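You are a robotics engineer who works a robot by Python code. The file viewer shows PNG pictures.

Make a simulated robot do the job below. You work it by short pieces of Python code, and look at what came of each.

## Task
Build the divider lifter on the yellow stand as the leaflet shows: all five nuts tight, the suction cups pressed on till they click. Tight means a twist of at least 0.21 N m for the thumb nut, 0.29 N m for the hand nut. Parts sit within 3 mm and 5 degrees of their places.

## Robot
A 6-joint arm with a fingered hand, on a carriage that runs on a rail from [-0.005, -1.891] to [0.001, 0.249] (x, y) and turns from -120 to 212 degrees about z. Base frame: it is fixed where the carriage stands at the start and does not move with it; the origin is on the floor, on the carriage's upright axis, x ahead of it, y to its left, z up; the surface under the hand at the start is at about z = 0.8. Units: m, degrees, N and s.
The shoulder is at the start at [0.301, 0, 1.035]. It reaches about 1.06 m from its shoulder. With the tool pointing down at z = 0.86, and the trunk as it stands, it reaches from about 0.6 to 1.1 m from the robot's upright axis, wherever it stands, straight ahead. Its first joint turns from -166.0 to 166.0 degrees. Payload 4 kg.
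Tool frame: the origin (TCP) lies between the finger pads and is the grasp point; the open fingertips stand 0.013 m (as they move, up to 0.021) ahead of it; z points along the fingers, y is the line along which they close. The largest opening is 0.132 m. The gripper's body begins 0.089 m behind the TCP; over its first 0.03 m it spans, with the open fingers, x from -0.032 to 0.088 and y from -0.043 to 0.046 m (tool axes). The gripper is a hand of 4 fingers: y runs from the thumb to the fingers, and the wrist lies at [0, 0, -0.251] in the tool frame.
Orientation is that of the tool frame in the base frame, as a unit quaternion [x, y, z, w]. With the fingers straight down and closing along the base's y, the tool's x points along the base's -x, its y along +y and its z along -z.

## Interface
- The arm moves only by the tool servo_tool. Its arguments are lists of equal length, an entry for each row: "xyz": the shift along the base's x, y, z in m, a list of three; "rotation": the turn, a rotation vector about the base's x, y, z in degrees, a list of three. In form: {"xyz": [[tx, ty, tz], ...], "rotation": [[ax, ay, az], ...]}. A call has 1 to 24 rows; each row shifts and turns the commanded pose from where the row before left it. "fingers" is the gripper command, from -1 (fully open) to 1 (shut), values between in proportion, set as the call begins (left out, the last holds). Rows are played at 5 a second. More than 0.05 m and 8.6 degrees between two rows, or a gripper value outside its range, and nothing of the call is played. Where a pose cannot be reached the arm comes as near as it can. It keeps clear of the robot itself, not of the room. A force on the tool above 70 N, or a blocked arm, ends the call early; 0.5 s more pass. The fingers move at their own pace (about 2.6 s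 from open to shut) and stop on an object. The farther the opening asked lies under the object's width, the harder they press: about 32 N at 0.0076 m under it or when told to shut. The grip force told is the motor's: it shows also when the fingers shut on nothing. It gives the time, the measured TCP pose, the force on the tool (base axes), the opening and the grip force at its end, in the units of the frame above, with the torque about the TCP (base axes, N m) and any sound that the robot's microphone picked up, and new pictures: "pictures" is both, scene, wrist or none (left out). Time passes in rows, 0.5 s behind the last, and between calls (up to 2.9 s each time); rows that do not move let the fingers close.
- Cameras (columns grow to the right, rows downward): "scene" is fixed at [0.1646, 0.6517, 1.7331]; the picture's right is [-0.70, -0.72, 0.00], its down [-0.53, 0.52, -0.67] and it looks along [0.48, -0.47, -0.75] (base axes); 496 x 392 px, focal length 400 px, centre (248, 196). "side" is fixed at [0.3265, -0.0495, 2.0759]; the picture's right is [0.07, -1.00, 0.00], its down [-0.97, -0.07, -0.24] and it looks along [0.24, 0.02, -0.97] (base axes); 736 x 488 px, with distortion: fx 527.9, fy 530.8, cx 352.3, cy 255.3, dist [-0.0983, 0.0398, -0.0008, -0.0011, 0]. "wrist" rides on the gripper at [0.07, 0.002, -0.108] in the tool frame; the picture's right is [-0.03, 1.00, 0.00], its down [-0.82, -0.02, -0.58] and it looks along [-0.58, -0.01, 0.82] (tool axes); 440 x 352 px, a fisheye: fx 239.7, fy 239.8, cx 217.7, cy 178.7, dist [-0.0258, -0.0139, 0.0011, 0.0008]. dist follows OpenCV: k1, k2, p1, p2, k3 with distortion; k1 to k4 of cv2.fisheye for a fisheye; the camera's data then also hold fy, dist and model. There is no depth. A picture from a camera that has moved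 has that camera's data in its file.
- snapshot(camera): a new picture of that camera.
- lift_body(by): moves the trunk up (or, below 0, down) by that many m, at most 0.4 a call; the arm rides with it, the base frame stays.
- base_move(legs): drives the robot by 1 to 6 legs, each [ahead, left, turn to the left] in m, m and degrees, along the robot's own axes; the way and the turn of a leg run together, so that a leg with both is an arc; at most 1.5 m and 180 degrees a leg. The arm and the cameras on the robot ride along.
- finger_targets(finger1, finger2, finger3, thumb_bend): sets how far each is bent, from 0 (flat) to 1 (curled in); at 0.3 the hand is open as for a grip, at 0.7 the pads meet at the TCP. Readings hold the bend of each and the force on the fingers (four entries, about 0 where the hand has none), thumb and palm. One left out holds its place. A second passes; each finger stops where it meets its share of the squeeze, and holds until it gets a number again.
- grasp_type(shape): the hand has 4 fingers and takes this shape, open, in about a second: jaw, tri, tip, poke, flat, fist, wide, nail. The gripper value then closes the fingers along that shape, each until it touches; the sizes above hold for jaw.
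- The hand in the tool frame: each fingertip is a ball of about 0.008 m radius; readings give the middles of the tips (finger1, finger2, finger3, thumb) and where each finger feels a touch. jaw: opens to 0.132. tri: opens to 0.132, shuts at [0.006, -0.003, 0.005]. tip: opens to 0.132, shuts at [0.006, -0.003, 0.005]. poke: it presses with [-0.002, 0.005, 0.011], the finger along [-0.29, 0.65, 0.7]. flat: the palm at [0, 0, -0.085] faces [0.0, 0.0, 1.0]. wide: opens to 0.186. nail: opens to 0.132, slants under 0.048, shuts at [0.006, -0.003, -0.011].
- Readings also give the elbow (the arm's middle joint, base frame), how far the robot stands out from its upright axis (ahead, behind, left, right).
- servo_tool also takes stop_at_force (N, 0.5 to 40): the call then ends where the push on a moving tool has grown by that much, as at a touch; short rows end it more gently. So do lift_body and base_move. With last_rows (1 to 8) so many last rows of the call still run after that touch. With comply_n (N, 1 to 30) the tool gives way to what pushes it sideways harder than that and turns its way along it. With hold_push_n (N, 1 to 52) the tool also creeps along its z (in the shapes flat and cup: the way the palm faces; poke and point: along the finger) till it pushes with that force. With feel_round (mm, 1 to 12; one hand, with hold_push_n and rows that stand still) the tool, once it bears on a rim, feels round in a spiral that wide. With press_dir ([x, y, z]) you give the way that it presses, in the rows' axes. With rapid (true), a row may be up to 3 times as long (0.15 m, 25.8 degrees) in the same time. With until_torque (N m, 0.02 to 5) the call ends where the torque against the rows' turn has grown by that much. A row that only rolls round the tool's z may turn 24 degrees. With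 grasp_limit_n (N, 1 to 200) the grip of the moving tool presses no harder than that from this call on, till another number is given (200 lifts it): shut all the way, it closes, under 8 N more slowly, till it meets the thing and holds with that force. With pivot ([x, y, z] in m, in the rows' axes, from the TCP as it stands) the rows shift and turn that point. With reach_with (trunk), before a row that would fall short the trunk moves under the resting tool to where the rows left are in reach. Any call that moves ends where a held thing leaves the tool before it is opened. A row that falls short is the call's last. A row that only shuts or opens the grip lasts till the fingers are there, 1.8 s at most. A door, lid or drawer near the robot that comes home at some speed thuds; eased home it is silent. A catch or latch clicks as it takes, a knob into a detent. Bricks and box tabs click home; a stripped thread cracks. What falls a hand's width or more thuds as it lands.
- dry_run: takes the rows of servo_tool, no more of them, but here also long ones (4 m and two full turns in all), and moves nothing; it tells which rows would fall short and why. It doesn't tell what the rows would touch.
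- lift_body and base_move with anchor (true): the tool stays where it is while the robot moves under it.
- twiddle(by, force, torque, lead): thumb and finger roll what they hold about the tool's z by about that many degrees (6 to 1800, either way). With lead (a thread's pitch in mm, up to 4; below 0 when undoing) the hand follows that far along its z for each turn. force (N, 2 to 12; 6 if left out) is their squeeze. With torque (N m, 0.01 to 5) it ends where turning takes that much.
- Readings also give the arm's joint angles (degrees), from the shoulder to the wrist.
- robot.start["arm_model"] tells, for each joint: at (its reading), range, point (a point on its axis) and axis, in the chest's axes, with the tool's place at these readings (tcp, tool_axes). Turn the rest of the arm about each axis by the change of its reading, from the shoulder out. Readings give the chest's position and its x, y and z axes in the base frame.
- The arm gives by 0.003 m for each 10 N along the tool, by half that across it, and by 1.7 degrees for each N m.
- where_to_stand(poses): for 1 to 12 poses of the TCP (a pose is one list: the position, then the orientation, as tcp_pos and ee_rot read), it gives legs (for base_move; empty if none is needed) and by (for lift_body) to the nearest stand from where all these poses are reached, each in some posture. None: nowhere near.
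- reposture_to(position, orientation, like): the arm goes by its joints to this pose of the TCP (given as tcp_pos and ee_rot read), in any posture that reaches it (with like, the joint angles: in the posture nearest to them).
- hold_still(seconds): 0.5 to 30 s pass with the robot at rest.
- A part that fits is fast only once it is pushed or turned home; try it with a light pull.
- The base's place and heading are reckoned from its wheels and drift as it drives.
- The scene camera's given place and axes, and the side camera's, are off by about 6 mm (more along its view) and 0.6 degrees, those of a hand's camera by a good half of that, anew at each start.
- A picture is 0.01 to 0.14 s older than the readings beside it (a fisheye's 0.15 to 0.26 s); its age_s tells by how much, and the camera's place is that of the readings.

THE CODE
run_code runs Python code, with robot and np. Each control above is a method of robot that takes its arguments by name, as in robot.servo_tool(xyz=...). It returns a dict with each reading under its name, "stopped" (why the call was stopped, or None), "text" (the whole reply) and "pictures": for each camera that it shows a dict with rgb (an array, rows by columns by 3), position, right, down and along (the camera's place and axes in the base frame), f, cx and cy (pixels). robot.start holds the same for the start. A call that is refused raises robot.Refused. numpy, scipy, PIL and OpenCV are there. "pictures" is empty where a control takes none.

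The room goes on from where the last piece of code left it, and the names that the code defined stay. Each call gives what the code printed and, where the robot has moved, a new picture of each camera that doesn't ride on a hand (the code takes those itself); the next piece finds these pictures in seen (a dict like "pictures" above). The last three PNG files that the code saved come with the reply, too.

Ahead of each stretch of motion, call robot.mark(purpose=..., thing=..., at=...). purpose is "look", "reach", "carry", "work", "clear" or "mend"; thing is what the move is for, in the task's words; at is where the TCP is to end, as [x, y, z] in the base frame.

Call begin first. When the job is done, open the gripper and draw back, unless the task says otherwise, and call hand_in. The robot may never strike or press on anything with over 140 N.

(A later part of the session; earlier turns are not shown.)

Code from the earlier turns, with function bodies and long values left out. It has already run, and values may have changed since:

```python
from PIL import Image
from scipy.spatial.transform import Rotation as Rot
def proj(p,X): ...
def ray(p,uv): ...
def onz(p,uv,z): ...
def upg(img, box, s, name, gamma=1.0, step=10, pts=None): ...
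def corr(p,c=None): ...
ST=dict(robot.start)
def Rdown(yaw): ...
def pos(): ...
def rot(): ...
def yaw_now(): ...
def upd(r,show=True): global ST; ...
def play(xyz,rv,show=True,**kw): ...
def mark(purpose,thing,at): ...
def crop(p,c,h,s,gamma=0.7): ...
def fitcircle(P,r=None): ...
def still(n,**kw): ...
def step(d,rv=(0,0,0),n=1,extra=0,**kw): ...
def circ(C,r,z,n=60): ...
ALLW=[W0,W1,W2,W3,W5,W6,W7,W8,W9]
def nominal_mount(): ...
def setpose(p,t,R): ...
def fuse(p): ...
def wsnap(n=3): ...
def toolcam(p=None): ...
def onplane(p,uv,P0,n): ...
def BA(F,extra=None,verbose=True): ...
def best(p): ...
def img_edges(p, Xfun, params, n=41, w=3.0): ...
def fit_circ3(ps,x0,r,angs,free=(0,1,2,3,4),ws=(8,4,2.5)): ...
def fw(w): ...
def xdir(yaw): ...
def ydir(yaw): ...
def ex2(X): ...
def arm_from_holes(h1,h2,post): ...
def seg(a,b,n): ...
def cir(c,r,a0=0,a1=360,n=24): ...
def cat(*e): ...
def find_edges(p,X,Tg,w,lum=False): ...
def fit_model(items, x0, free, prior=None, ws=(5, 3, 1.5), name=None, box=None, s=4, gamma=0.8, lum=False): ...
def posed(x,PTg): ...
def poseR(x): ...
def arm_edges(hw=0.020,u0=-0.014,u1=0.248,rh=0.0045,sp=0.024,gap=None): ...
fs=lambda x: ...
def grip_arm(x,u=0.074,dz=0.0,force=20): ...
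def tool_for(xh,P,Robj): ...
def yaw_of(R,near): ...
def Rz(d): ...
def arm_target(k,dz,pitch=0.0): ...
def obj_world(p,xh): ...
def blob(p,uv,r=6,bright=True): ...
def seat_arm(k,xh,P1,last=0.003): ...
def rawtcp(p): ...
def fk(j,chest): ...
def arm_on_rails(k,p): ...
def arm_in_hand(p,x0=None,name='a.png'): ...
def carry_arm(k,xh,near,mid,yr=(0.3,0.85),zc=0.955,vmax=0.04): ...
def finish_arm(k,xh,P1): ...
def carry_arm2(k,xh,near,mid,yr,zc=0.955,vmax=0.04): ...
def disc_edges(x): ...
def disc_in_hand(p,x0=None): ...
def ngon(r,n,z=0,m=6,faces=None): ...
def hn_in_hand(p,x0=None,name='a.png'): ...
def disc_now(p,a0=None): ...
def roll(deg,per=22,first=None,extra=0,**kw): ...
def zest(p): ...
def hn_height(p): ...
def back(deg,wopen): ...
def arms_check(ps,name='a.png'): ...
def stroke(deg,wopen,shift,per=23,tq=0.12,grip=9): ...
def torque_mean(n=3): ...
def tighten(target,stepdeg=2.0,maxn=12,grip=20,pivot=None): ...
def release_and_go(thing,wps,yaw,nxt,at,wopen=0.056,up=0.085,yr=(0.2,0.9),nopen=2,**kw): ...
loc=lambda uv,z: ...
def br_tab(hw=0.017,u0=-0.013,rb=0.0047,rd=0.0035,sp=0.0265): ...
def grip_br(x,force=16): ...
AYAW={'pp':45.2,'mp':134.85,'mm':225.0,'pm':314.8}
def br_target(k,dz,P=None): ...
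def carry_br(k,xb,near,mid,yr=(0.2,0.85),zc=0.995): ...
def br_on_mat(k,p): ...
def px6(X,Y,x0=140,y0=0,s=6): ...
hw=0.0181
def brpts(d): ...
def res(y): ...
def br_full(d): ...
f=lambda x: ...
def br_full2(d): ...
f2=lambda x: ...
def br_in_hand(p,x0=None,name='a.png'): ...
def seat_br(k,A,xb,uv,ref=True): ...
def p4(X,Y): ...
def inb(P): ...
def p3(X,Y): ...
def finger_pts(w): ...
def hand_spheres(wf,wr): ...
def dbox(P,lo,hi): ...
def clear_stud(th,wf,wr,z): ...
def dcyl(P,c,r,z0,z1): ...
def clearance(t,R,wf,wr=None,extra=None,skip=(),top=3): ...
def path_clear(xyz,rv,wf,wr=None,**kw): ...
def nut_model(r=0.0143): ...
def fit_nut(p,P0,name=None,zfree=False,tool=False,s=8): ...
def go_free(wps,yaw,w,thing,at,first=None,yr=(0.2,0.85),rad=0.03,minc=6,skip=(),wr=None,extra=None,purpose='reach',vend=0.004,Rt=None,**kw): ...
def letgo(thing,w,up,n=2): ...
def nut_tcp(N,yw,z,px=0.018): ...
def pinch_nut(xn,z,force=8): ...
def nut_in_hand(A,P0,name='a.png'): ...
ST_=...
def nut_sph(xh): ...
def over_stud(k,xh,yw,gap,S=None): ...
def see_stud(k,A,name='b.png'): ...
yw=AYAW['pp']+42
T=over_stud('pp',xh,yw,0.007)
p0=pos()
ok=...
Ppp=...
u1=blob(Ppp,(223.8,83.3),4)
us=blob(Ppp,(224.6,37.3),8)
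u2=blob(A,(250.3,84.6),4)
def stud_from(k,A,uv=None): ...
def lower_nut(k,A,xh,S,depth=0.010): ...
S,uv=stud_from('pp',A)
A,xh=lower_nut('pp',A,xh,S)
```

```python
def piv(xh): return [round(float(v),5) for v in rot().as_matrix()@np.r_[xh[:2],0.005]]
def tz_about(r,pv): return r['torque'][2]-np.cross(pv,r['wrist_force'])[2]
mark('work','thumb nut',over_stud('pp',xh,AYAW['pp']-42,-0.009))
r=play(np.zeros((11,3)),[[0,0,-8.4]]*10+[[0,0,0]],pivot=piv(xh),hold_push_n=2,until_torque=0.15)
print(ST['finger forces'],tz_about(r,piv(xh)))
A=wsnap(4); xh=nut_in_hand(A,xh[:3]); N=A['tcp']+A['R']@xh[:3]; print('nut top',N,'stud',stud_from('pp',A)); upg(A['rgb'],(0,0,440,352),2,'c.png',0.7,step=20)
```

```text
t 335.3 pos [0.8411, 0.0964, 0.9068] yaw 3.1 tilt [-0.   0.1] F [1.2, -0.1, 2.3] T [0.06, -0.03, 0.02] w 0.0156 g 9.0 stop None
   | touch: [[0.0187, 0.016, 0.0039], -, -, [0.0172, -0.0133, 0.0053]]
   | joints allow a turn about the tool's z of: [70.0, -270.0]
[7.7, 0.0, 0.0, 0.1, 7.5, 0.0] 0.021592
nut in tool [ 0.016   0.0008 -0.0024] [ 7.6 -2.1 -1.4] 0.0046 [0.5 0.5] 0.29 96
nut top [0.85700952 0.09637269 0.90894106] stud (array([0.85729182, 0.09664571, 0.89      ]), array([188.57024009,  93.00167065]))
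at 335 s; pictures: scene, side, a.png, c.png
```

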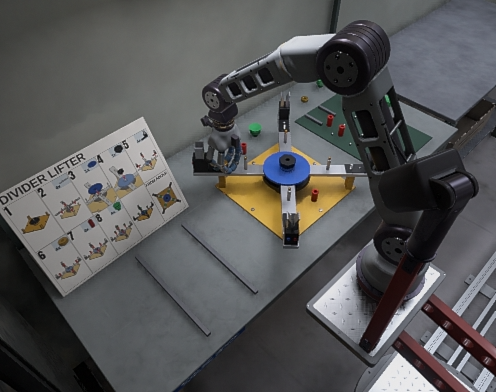

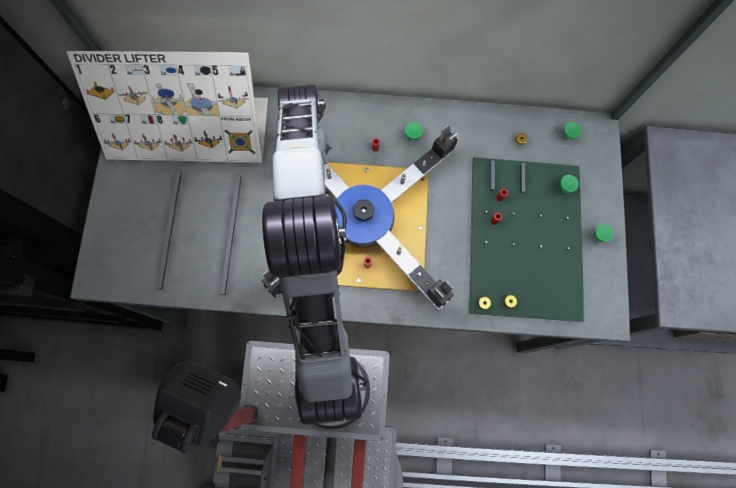

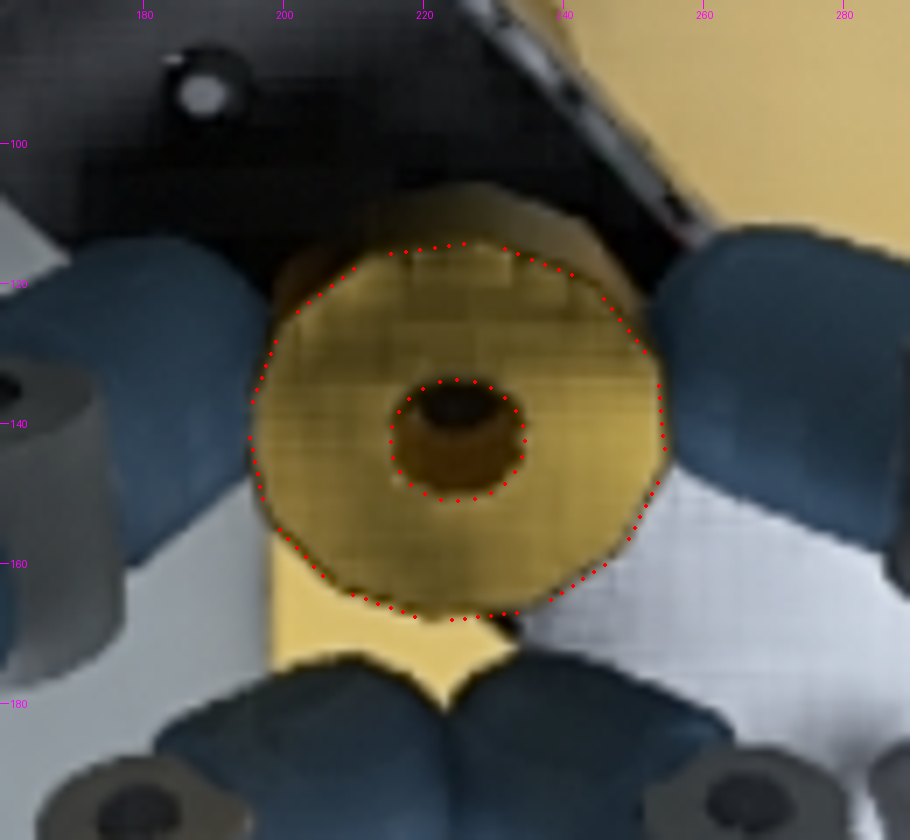

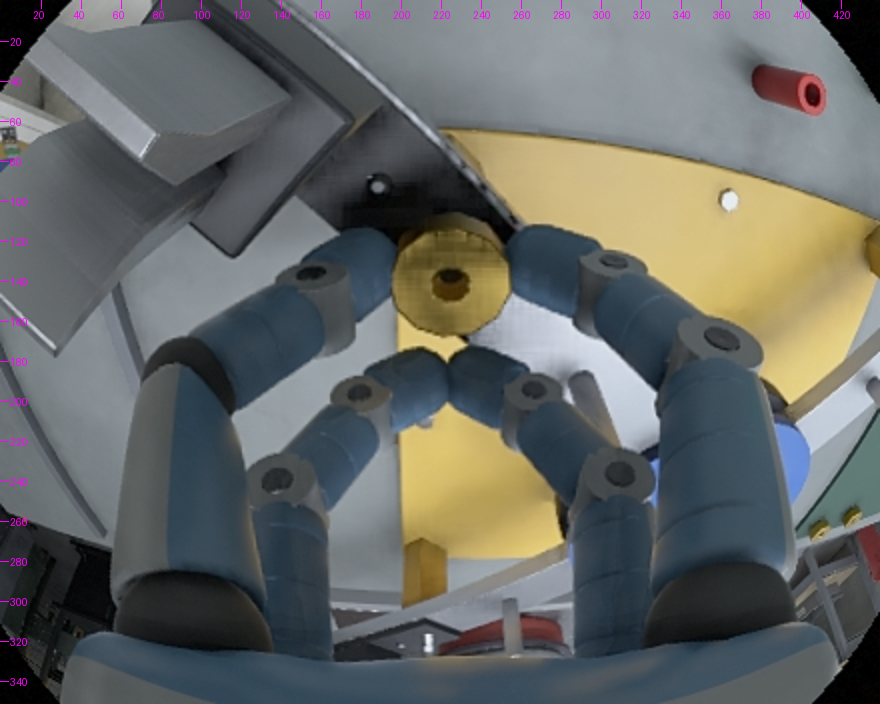

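```python
tc=toolcam(A)
for nm,q,xx in [('rear R dip',(533,390),-0.009),('rear L dip',(357,392),-0.009),('rear R pip',(620,474),-0.008),('rear L pip',(276,481),-0.008),('front R dip',(613,261),0.027),('front R pip',(722,339),0.028),('front L dip',(311,273),0.027)]:
    print(nm,np.round(onplane(tc,np.array(q)/2-0.5,[xx,0,0],[1,0,0]),4))
print(np.round(finger_pts(0.0)[[7,15]],4),np.round(finger_pts(0.026)[[7,15]],4),ST['fingertips'])
for px in (0.018,0.0165):
  for th in (42,45,48):
    for wf,wr in ((0.035,0.035),(0.026,0.02),(0.035,0.0)):
        t=nut_tcp(ST_['pp'],45.2+th,0.904,px); print(px,th,wf,wr,clearance(t,Rdown(45.2+th),wf,wr,skip=('studpp','tabpp','armpp'),top=2))
```

```text
rear R dip [-0.009   0.0214 -0.0115]
rear L dip [-0.009  -0.0235 -0.0111]
rear R pip [-0.008   0.0361 -0.0419]
rear L pip [-0.008  -0.0373 -0.0422]
front R dip [ 0.027   0.0367 -0.0114]
front R pip [ 0.028   0.047  -0.0443]
front L dip [ 0.027  -0.0285 -0.0158]
[[ 0.0253 -0.012   0.0095]
 [ 0.0392 -0.0429  0.0105]] [[ 0.0364 -0.012   0.0095]
 [ 0.0458 -0.0455  0.0105]] [[0.0181, 0.0204, 0.0037], [-0.0181, 0.0055, 0.0042], [-0.0183, -0.006, 0.0042], [0.0172, -0.0198, 0.005]]
0.018 42 0.035 0.035 [(2.0, 'postpp'), (9.4, 'blockpp')]
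0.018 42 0.026 0.02 [(3.4, 'postpp'), (9.4, 'blockpp')]
0.018 42 0.035 0.0 [(6.5, 'postpp'), (9.4, 'blockpp')]
0.018 45 0.035 0.035 [(0.2, 'postpp'), (7.2, 'blockpp')]
0.018 45 0.026 0.02 [(2.6, 'postpp'), (7.3, 'blockpp')]
0.018 45 0.035 0.0 [(6.4, 'postpp'), (7.2, 'blockpp')]
0.018 48 0.035 0.035 [(-1.0, 'postpp'), (5.0, 'blockpp')]
0.018 48 0.026 0.02 [(2.3, 'postpp'), (5.2, 'blockpp')]
0.018 48 0.035 0.0 [(5.0, 'blockpp'), (6.8, 'postpp')]
0.0165 42 0.035 0.035 [(3.5, 'postpp'), (7.9, 'blockpp')]
0.0165 42 0.026 0.02 [(4.8, 'postpp'), (7.9, 'blockpp')]
0.0165 42 0.035 0.0 [(7.7, 'postpp'), (7.9, 'blockpp')]
0.0165 45 0.035 0.035 [(1.6, 'postpp'), (5.7, 'blockpp')]
0.0165 45 0.026 0.02 [(3.8, 'postpp'), (5.8, 'blockpp')]
0.0165 45 0.035 0.0 [(5.7, 'blockpp'), (7.4, 'postpp')]
0.0165 48 0.035 0.035 [(0.2, 'postpp'), (3.5, 'blockpp')]
0.0165 48 0.026 0.02 [(3.4, 'postpp'), (3.8, 'blockpp')]
0.0165 48 0.035 0.0 [(3.5, 'blockpp'), (7.6, 'postpp')]
at 335 s; pictures: none, as the robot has not moved
```

```python
def ramp(deg,per=21):
    n=int(np.ceil(abs(deg)/per+0.9)); a=np.r_[0.55,np.ones(max(n-2,0)),0.55]; return a/a.sum()*deg
def to_stud(S): return [round(float(v),5) for v in np.r_[np.array(S[:2])-pos()[:2],0]]
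def back_stroke(k,S,z,a_to,px=0.0172,wo=0.035,corr_=True,show=False):
    # open, swing back about the stud, and re-centre on the way
    deg=a_to-yaw_now(); a=ramp(deg); R=rot().as_matrix()
    pv=R@[px,0.001,0]; pv[2]=0
    d=np.r_[np.array(S[:2])-(pos()+pv)[:2],z-pos()[2]] if corr_ else np.array([0,0,z])
    xyz=np.r_[np.zeros((1,3)),np.outer(a/deg,d)]; rv=np.r_[np.zeros((1,3)),np.outer(a,[0,0,1])]
    return play(xyz,rv,show=show,pivot=np.round(pv,5).tolist(),rapid=True,fingers=fw(wo))
def fwd_stroke(deg,px=0.0172,wc=0.019,grip=9,push=None,tq=0.13,show=False,nwait=1):
    pv=rot().as_matrix()@[px,0.001,0]; pv[2]=0; kw={}
    if push: n=int(np.ceil(deg/8.5)); a=np.full(n,deg/n); kw['hold_push_n']=push
    else: a=ramp(deg); kw['rapid']=True
    rv=np.r_[np.zeros((nwait,3)),np.outer(a,[0,0,-1])]; xyz=np.zeros_like(rv)
    if not push: xyz[nwait:,2]=-a/360*0.00125
    if tq: kw['until_torque']=tq
    r=play(xyz,rv,show=show,pivot=np.round(pv,5).tolist(),fingers=fw(wc),grasp_limit_n=grip,**kw)
    pv=rot().as_matrix()@[px,0.001,0]; tz=tz_about(r,pv)
    print(r['clock'],r['tcp_pos'],'yaw %.1f'%yaw_now(),'F',r['wrist_force'],'Tz %.2f'%tz,'ff',r['finger forces'],'w',r['width'],r['stopped'],[l for l in r['text'].split('\n') if 'sound' in l or 'heard' in l])
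    return r,tz
Spp=np.array([0.8572,0.0965]); pos0=A['tcp']
mark('work','thumb nut',nut_tcp(Spp,3,0.904))
back_stroke('pp',Spp,0.908,87.2,show=True); print(ST['fingertips'],ST['finger forces'])
B=wsnap(2); upg(B['rgb'],(0,0,440,352),2,'b.png',0.7,step=20)
r,tz=fwd_stroke(84,push=3,show=True); print(ST['fingertips'])
A=wsnap(4); xh=nut_in_hand(A,[0.0172,0.001,-0.001]); N=A['tcp']+A['R']@xh[:3]; print('nut top',N,'stud',stud_from('pp',A))
```

```text
t 338.0 pos [0.8564, 0.0795, 0.9086] yaw 87.4 tilt [-0.1  0.1] F [-0.1, -0.6, 0.6] T [0.01, 0.0, -0.02] w 0.0356 g 0.0 stop None
   | joints allow a turn about the tool's z of: [160.0, -180.0]
[[0.0185, 0.0253, 0.0056], [-0.0184, 0.0255, 0.005], [-0.0172, -0.0245, 0.0053], [0.0172, -0.0249, 0.0053]] [0.0, 0.1, 0.1, 0.1, 0.1, 0.1]
t 342.0 pos [0.841, 0.0964, 0.9069] yaw 3.2 tilt [0.3 0. ] F [-1.3, 0.8, 2.3] T [-0.03, -0.02, 0.06] w 0.0211 g 8.0 stop None
   | touch: [[0.0195, 0.0149, 0.0052], -, -, [0.0177, -0.0138, 0.0052]]
   | joints allow a turn about the tool's z of: [70.0, -270.0]
342.0 [0.841, 0.0964, 0.9069] yaw 3.2 F [-1.3, 0.8, 2.3] Tz 0.05 ff [5.7, 0.0, 0.0, 0.0, 5.7, 0.0] w 0.0211 None []
[[0.0176, 0.0219, 0.0052], [-0.0176, 0.0087, 0.0016], [-0.0187, -0.0106, 0.0028], [0.0185, -0.0193, 0.0053]]
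nut in tool [ 0.0171  0.001  -0.0035] [26.8 -1.5 -0.8] 0.0045 [0.5 0.6] 0.31 95
nut top [0.85800515 0.09673448 0.91082609] stud (array([0.85746354, 0.09705684, 0.89      ]), array([189.04976664,  92.24940471]))
at 342 s; pictures: scene, side, b.png, a.png
```

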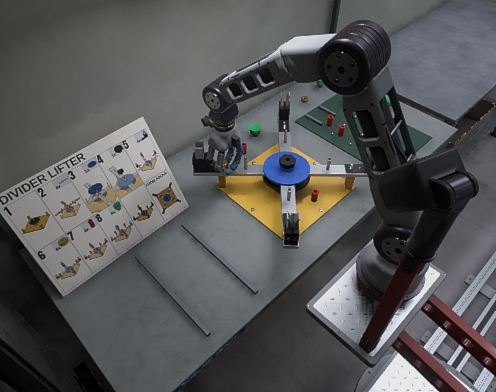

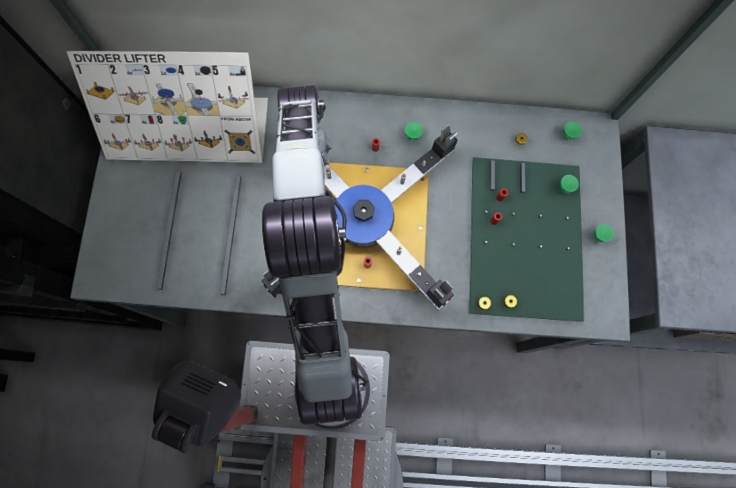

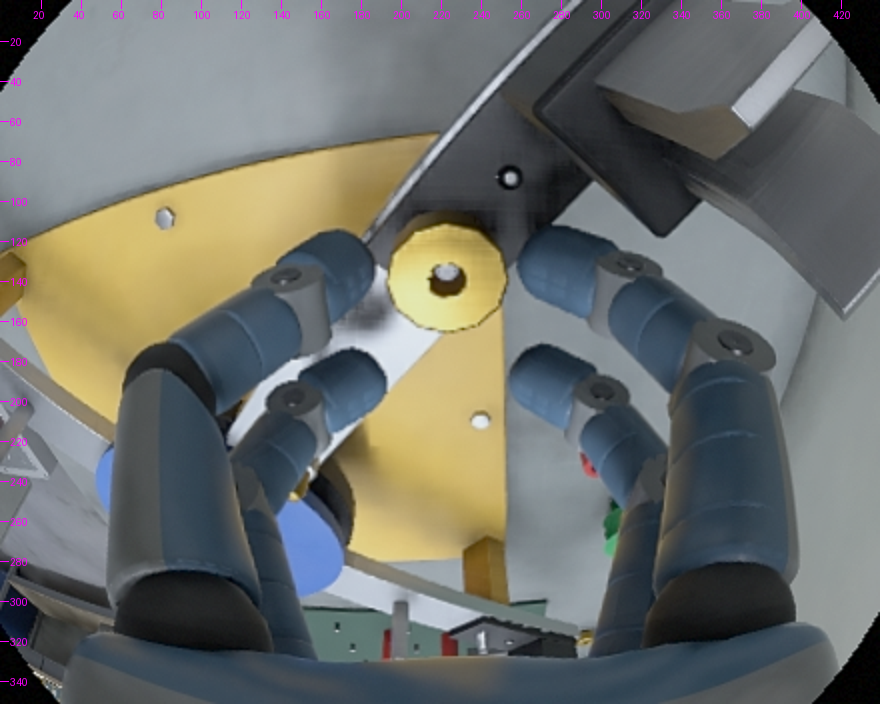

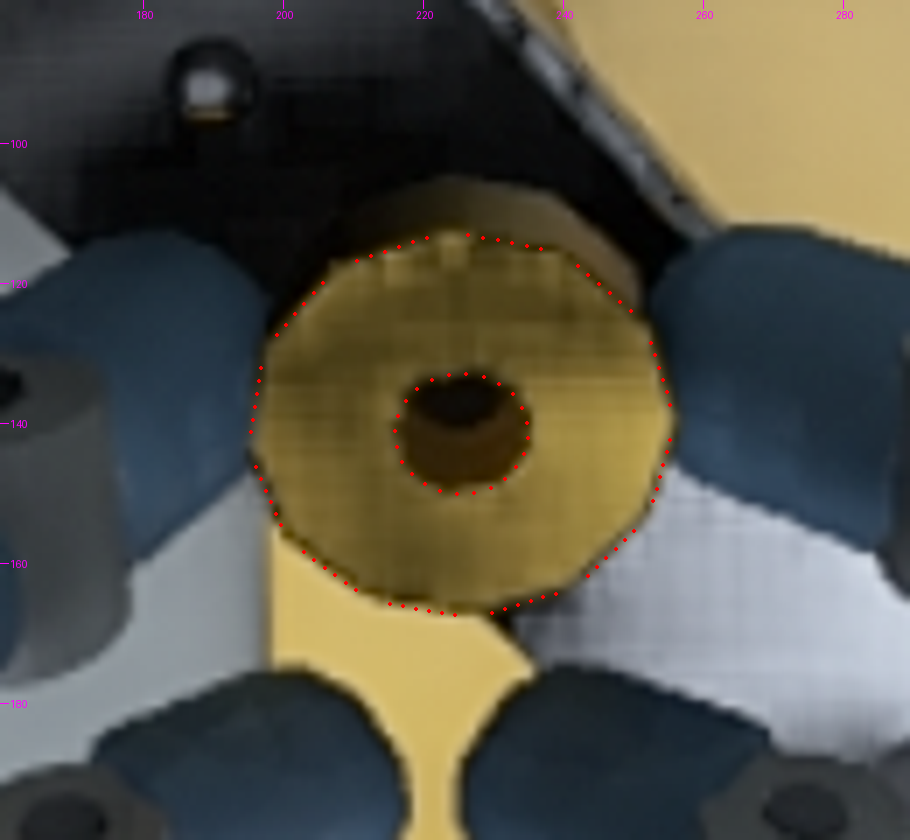

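```python
r=step((0,0,0.0028),n=2,extra=2); print(ST['finger forces'])
```

```text
t 343.3 pos [0.8408, 0.0968, 0.9072] yaw 3.3 tilt [0. 0.] F [-0.2, -0.2, -0.5] T [0.02, 0.06, 0.0] w 0.0195 g 7.2 stop None
   | mean force: [0.17, 0.07, -0.18]
   | touch: [[0.0185, 0.0148, 0.0045], -, -, [0.0175, -0.0135, 0.0056]]
   | joints allow a turn about the tool's z of: [70.0, -270.0]
[6.9, 0.0, 0.0, 0.0, 7.0, 0.0]
at 343 s; pictures: scene, side
```

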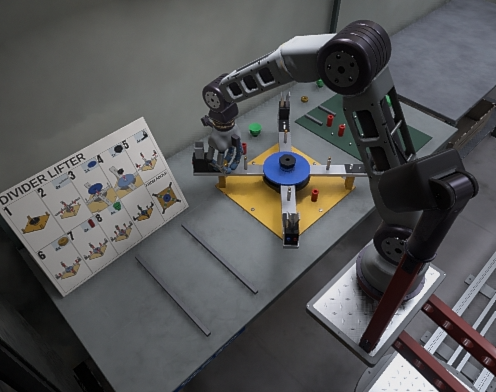

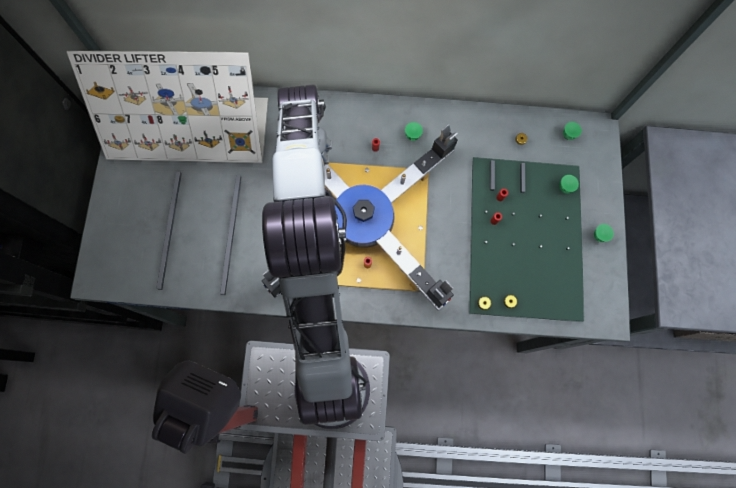

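```python
r=step((0,0,0.002),n=1,extra=2); print(ST['finger forces'])
A=wsnap(4); xh=nut_in_hand(A,[0.0172,0.001,-0.002]); N=A['tcp']+A['R']@xh[:3]; print('nut top',N,'stud',stud_from('pp',A))
```

```text
t 344.4 pos [0.8393, 0.0972, 0.9111] yaw 3.3 tilt [0. 0.] F [-0.2, -0.1, -0.5] T [0.02, 0.05, -0.03] w 0.019 g 6.0 stop None
   | mean force: [0.34, 0.42, -0.36]
   | touch: [[0.019, 0.0154, 0.0054], -, -, [0.0185, -0.0127, 0.0055]]
   | joints allow a turn about the tool's z of: [70.0, -270.0]
[5.8, 0.0, 0.0, 0.0, 6.4, 0.1]
nut in tool [ 0.0178  0.0007 -0.0011] [25.9 -1.2  2.2] 0.0046 [0.6 0.5] 0.29 90
nut top [0.85793528 0.09736262 0.91198314] stud (array([0.85667676, 0.09764765, 0.89      ]), array([189.17535522,  90.43358582]))
at 344 s; pictures: scene, side, a.png
```

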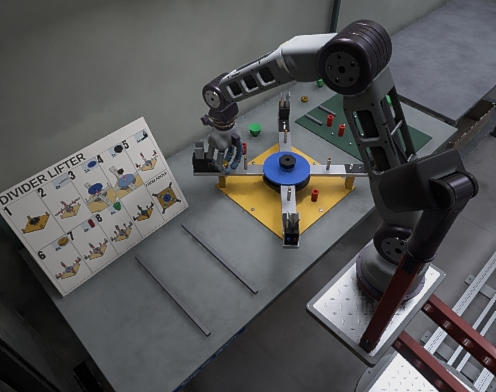

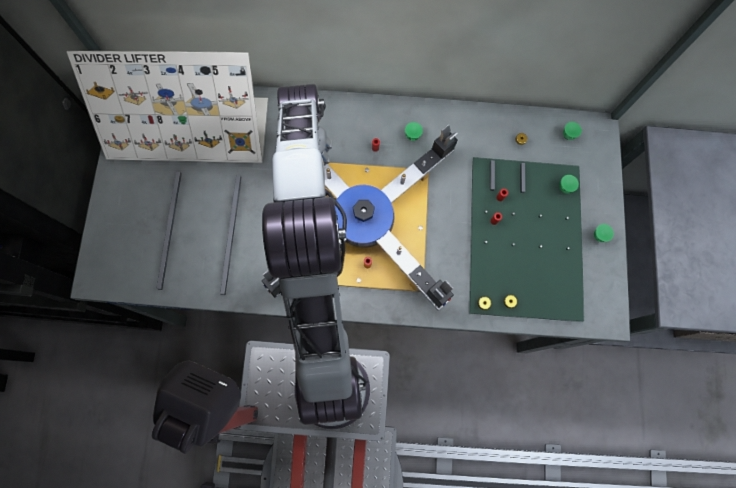

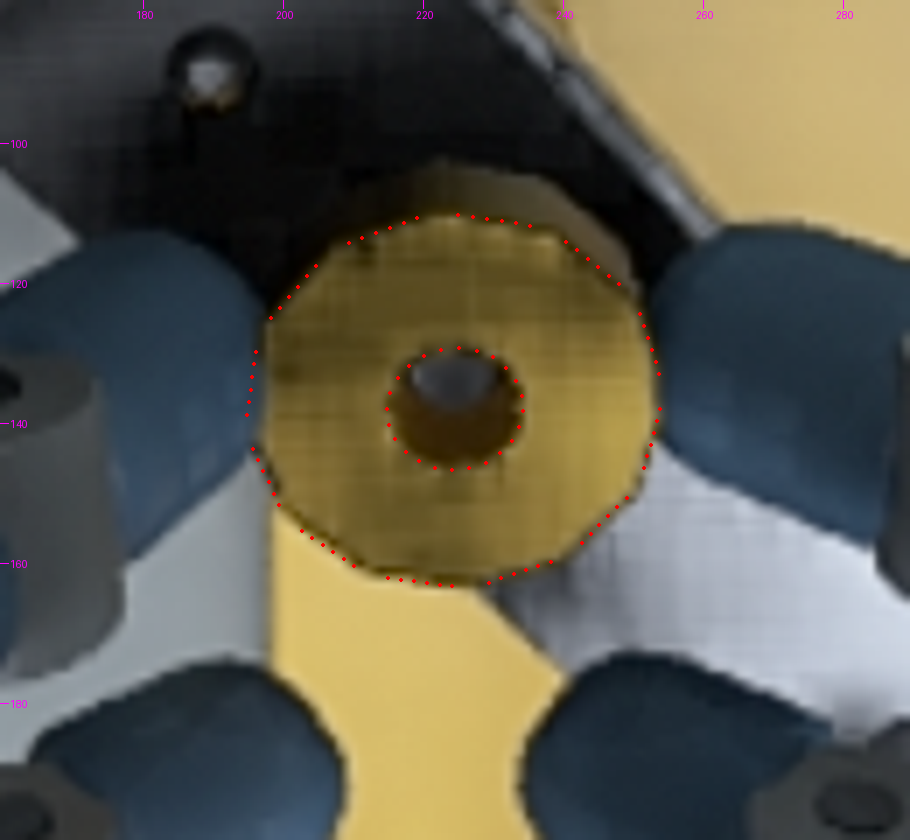

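```python
def nut_state(k,A,z0):
    xh=nut_in_hand(A,[0.0172,0.001,A['tcp'][2]-z0]); S,uv=stud_from(k,A)
    # height from the nut's hole lying on the stud's axis
    d=ray(corr(A),proj(toolcam(A),[xh[:3]]))[0]; c=corr(A)['position']; t=((S-c)[:2]@d[:2])/(d[:2]@d[:2])
    print('nut top by size %.4f by parallax %.4f'%((A['tcp']+A['R']@xh[:3])[2],(c+t*d)[2]),'stud',np.round(S,4)); return xh,S
zc=0.9075
for i in range(4):
    r=back_stroke('pp',Spp,zc,87.2) if i in (0,) else back_stroke('pp',Spp,0,87.2,corr_=False)
    if r['stopped']: print(r['stopped']); break
    r,tz=fwd_stroke(84,grip=12); zc-=0.0003
    if r['stopped'] or tz>0.1: break
upd(robot.hold_still(seconds=0.5),False) if False else None
A=wsnap(4); xh,S=nut_state('pp',A,0.908)
```

```text
349.3 [0.8401, 0.0962, 0.9075] yaw 3.2 F [3.1, -0.3, -0.2] Tz 0.06 ff [5.1, 0.0, 0.0, 0.0, 4.3, 0.1] w 0.0207 None []
354.5 [0.8407, 0.0969, 0.9055] yaw 2.9 F [-3.6, -1.4, 0.2] Tz 0.03 ff [7.5, 0.0, 0.0, 0.0, 6.5, 0.1] w 0.0204 None []
359.7 [0.8401, 0.097, 0.9068] yaw 3.6 F [-1.3, 0.8, 0.0] Tz 0.03 ff [4.4, 0.0, 0.0, 0.1, 5.2, 0.0] w 0.0214 None []
364.9 [0.8402, 0.0954, 0.9067] yaw 3.0 F [-3.0, -1.7, 0.5] Tz -0.00 ff [10.5, 0.0, 0.0, 0.1, 10.1, 0.0] w 0.0233 None []
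nut in tool [ 0.0173  0.0003 -0.0031] [ 5.2 -2.7 -0.9] 0.0044 [0.5 0.6] 0.29 94
nut top by size 0.9089 by parallax 0.9088 stud [0.8571 0.0964 0.89  ]
at 365 s; pictures: scene, side, a.png
```

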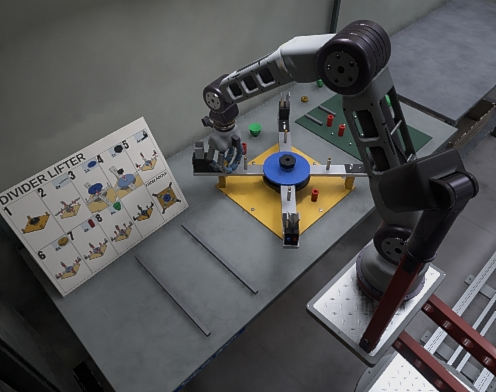

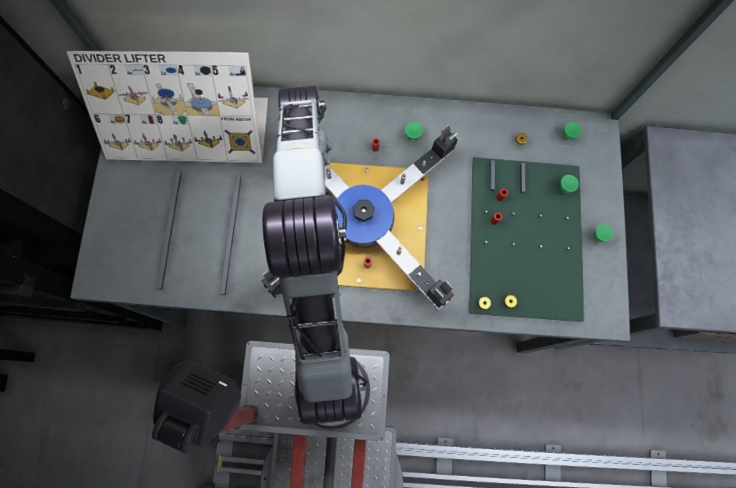

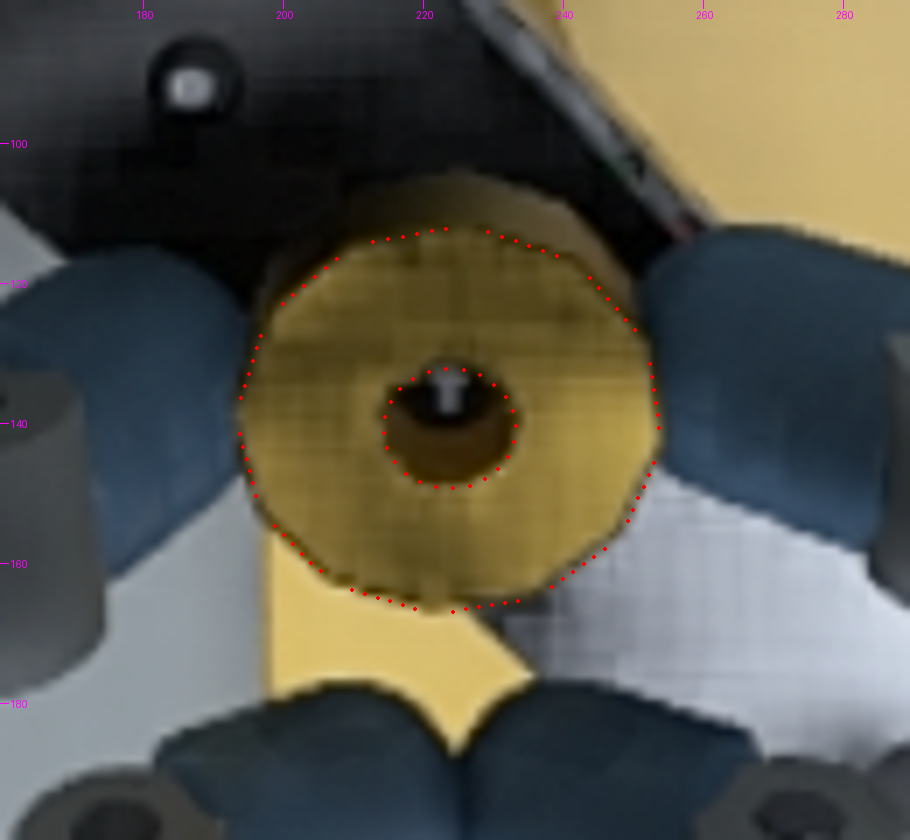

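```python
def swing(deg,d=(0,0,0),px=0.0175,tq=None,rapid=True,show=False,**kw):
    pv=rot().as_matrix()@[px,0.001,0]; pv[2]=0
    a=ramp(deg,23) if rapid else np.full(int(np.ceil(abs(deg)/8.5)),deg/np.ceil(abs(deg)/8.5))
    if rapid: kw['rapid']=True
    if tq: kw['until_torque']=tq
    return play(np.outer(a/deg,d),np.outer(a,[0,0,1]),show=show,pivot=np.round(pv,5).tolist(),**kw)
def front(b,**kw): return upd(robot.finger_targets(finger1=b,thumb_bend=b,**kw),False)
def rep(r,px=0.0175):
    pv=rot().as_matrix()@[px,0.001,0]; tz=tz_about(r,pv)
    print(r['clock'],r['tcp_pos'],'yaw %.1f'%yaw_now(),'F',r['wrist_force'],'Tz %.2f'%tz,'ff',r['finger forces'],[t[1] for t in r['fingertips']],r['stopped'],[l for l in r['text'].split('\n') if 'sound' in l or 'heard' in l]); return tz
def ang(A,z=0.908):
    tc=toolcam(A); P0=np.array([0.0175,0.001,A['tcp'][2]-z]); P0=onz(tc,blob(A,proj(tc,[P0])[0],11,False),P0[2]); best=None
    f=lambda x: posed(x[:6],ngon(0.0145,12,m=6))
    for a in (0,10,20):
        x,sd,e,n=fit_model([(tc,f)],[*P0,np.radians(a),0,0],[0,1,2,3],ws=(3,2,1.5),prior=lambda y:[(y[2]-P0[2])/0.001])
        if best is None or e<best[1]: best=(x,e)
    return (np.degrees(best[0][3]))%30
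print(ST['bend'])
rep(front(0.59)); print(ST['bend']); A=wsnap(2); print('ang',ang(A))
rep(swing(90.2-yaw_now()-0.0,d=(0,0,0.0005))); 
rep(front(0.68)); print(ST['bend']); A=wsnap(2); print('ang',ang(A)); upg(A['rgb'],(0,0,440,352),2,'b.png',0.7,step=20)
rep(swing(-90,d=(0,0,-0.0003),tq=0.13)); A=wsnap(3); print('ang',ang(A)); xh,S=nut_state('pp',A,0.908); upg(A['rgb'],(0,0,440,352),2,'c.png',0.7,step=20)
```

```text
[0.63, 0.72, 0.72, 0.62]
366.1 [0.8408, 0.0975, 0.9063] yaw 3.2 F [-1.1, -1.2, 0.1] Tz 0.05 ff [0.1, 0.0, 0.0, 0.1, 0.0, 0.1] [0.0258, 0.0075, -0.0059, -0.0263] None []
[0.59, 0.72, 0.72, 0.59]
ang 5.58430114975059
367.6 [0.8571, 0.0787, 0.9059] yaw 90.4 F [-0.1, 0.0, 0.0] Tz -0.00 ff [0.0, 0.0, 0.0, 0.0, 0.0, 0.0] [0.0258, 0.0075, -0.0059, -0.0263] None []
368.8 [0.8551, 0.0797, 0.9057] yaw 90.3 F [-7.0, 0.0, 1.1] Tz -0.00 ff [4.1, 0.1, 0.1, 0.1, 11.1, 0.0] [0.023, 0.0075, -0.0059, -0.0181] None []
[0.61, 0.72, 0.72, 0.66]
ang 2.3716968174410185
370.2 [0.8409, 0.0988, 0.9063] yaw 0.3 F [0.9, 4.9, -0.1] Tz 0.03 ff [4.4, 0.0, 0.0, 0.0, 9.1, 0.0] [0.024, 0.0075, -0.0059, -0.0162] None []
ang 29.581852088595635
nut in tool [ 0.0166  0.003  -0.0038] [11.3 -0.8 -0.5] 0.0043 [0.5 0.5] 0.32 93
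nut top by size 0.9100 by parallax 0.9119 stud [0.8587 0.0949 0.89  ]
at 370 s; pictures: scene, side, b.png, a.png, c.png
```

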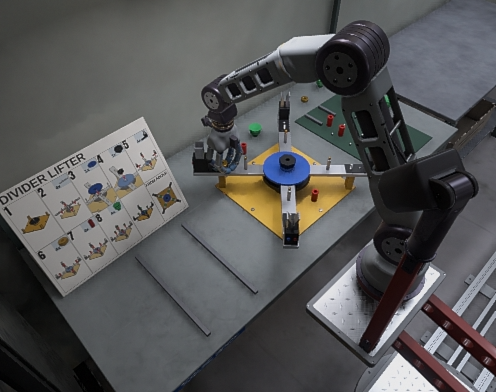

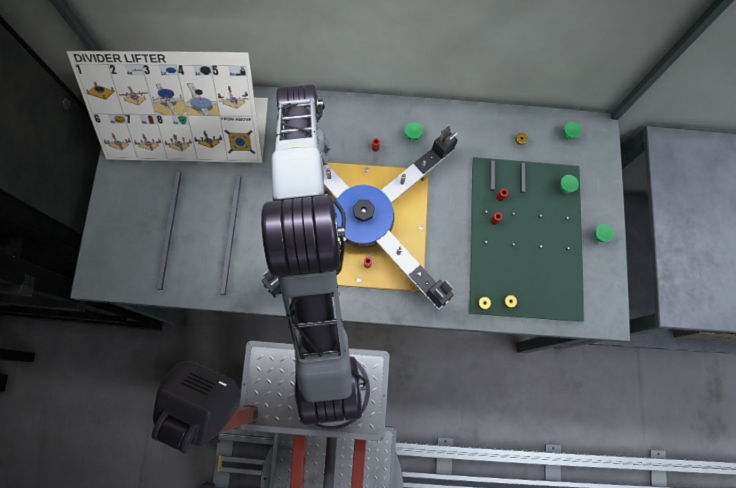

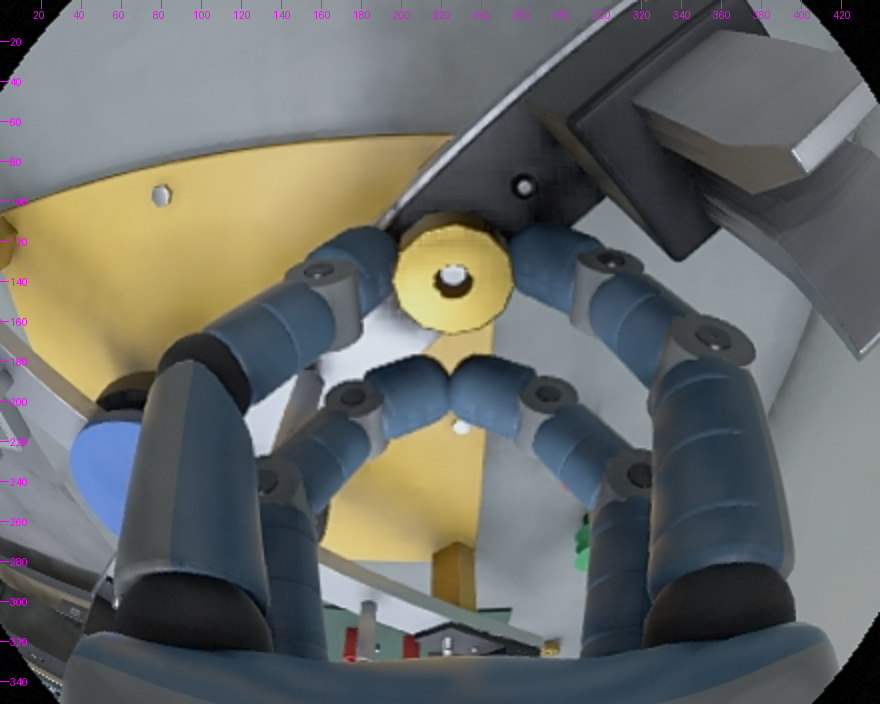

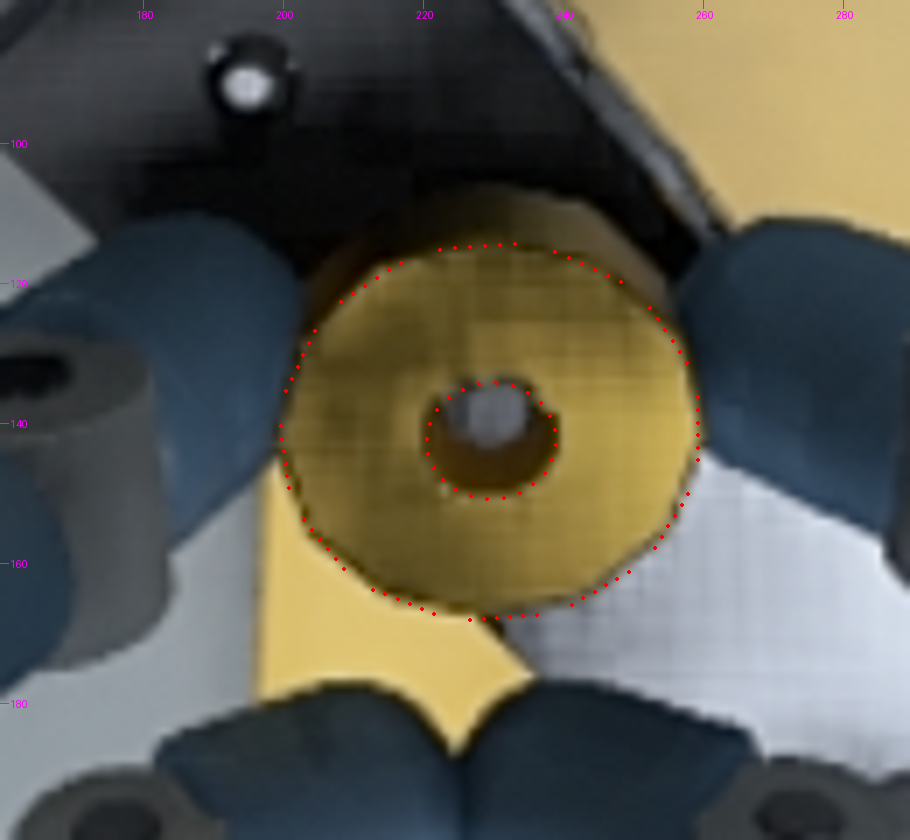

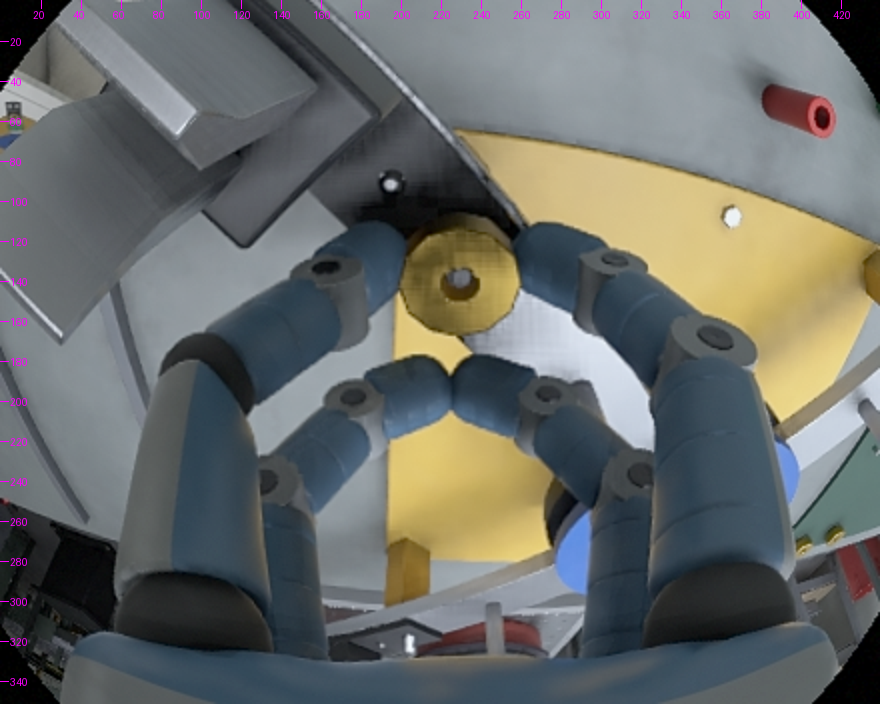

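```python
def fwd90(deg=90,grip=10,tq=0.13,px=0.0175,push=None):
    pv=rot().as_matrix()@[px,0.001,0]; pv[2]=0; kw={}
    if push: n=int(np.ceil(deg/8.5)); a=np.full(n,deg/n); kw['hold_push_n']=push
    else: a=ramp(deg,23); kw['rapid']=True
    rv=np.r_[np.zeros((1,3)),np.outer(a,[0,0,-1])]; xyz=np.zeros_like(rv)
    if not push: xyz[1:,2]=-a/360*0.0013
    return play(xyz,rv,show=False,pivot=np.round(pv,5).tolist(),fingers=1,grasp_limit_n=grip,until_torque=tq,**kw)
front(0.59); rep(swing(90.2-yaw_now(),d=(0,0,0.0005))); A=wsnap(1); print('ang',ang(A))
tz=rep(fwd90()); A=wsnap(3); print('ang',ang(A)); xh,S=nut_state('pp',A,0.907)
```

```text
373.0 [0.8583, 0.0794, 0.9072] yaw 90.3 F [0.4, 0.6, 0.1] Tz -0.00 ff [0.0, 0.0, 0.0, 0.1, 0.0, 0.1] [0.0268, 0.0075, -0.0059, -0.0262] None []
ang 26.971323735538412
375.0 [0.8404, 0.0974, 0.9074] yaw -0.1 F [-2.3, -3.7, 0.4] Tz 0.09 ff [10.7, 0.0, 0.0, 0.0, 7.3, 0.0] [0.02, 0.007, -0.0045, -0.019] None []
ang 11.043654472672056
nut in tool [ 0.0169  0.0001 -0.002 ] [11.6 -1.5 -0.8] 0.0045 [0.5 0.6] 0.29 93
nut top by size 0.9089 by parallax 0.9118 stud [0.8589 0.0955 0.89  ]
at 375 s; pictures: scene, side, a.png
```

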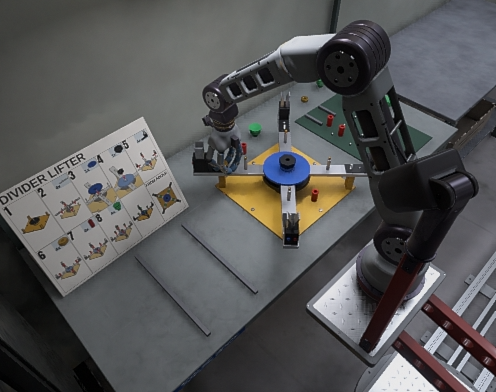

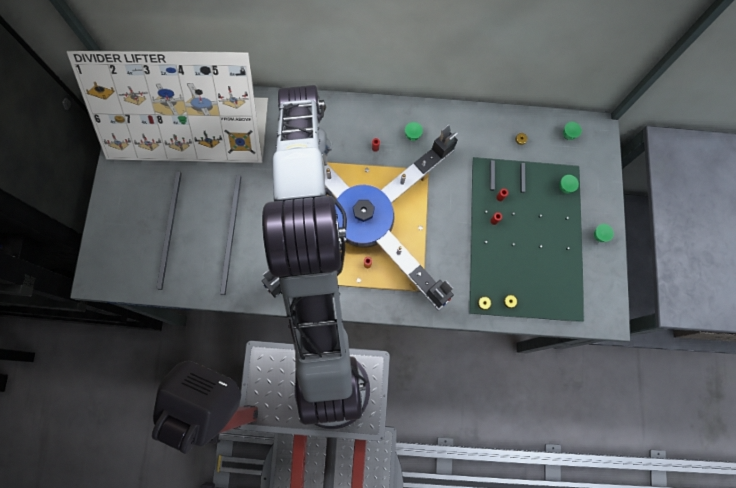

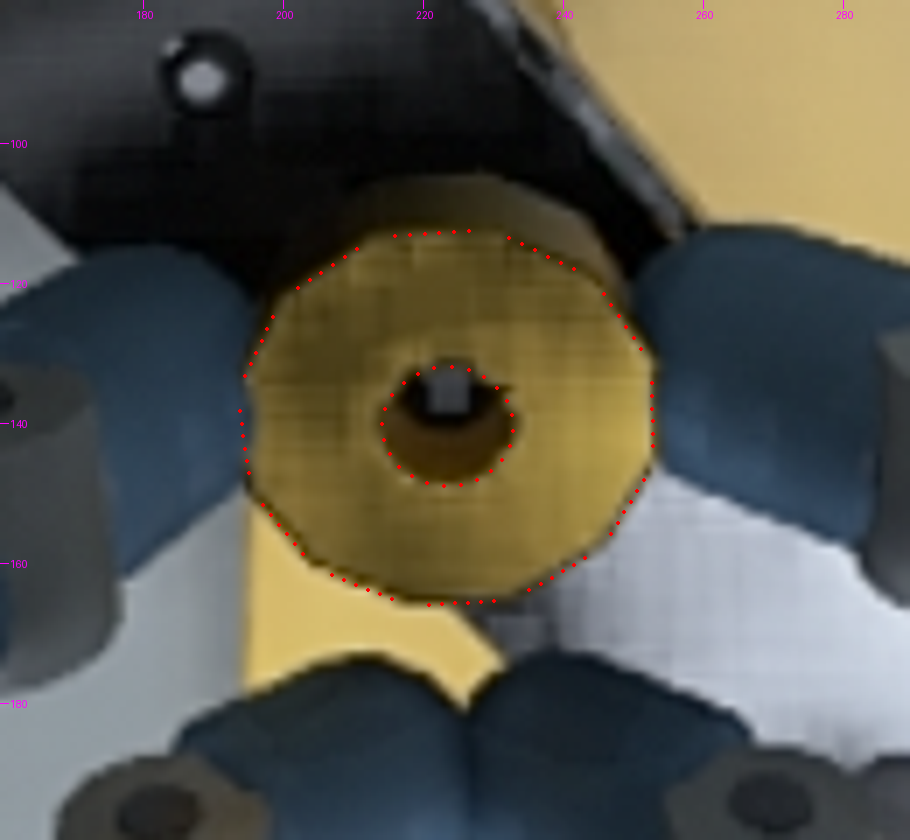

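```python
ps=[p for p in ALLW if abs(p['tcp'][2]-0.908)<0.005 and np.linalg.norm(p['tcp'][:2]-Spp)<0.03]
ims=[]
for p in ps:
    uv=blob(p,(224,141),12,False); u,v=np.round(uv).astype(int)
    a=p['rgb'][v-16:v+16,u-16:u+16]; a=(255*(a/255.)**0.55).astype(np.uint8)
    ims.append(np.array(Image.fromarray(a).resize((256,256),Image.BICUBIC))); print(np.round(p['tcp'],4),round(yaw_of(Rot.from_matrix(p['R']),45),1),np.round(uv,1))
while len(ims)%4: ims.append(np.zeros_like(ims[0]))
Image.fromarray(np.concatenate([np.concatenate(ims[i:i+4],1) for i in range(0,len(ims),4)],0)).save('a.png')
```

```text
[0.8552 0.0805 0.9078] 87.1 [225.2 143.3]
[0.841  0.0963 0.9065] 3.1 [224.8 141.1]
[0.8575 0.0794 0.9086] 87.4 [223.5 141.3]
[0.8409 0.0968 0.9073] 3.2 [225.4 140.5]
[0.8401 0.097  0.9108] 3.3 [224.6 137.8]
[0.84   0.0953 0.9057] 2.9 [223.9 139.7]
[0.8404 0.0971 0.906 ] 3.2 [224.9 141. ]
[0.8552 0.0801 0.9058] 90.4 [226.5 142.6]
[0.841  0.0996 0.9063] 0.3 [228.3 143.3]
[0.858  0.0798 0.9065] 90.3 [221.5 141.1]
[0.8406 0.097  0.9069] -0.1 [223.5 140.1]
at 375 s; pictures: a.png
```

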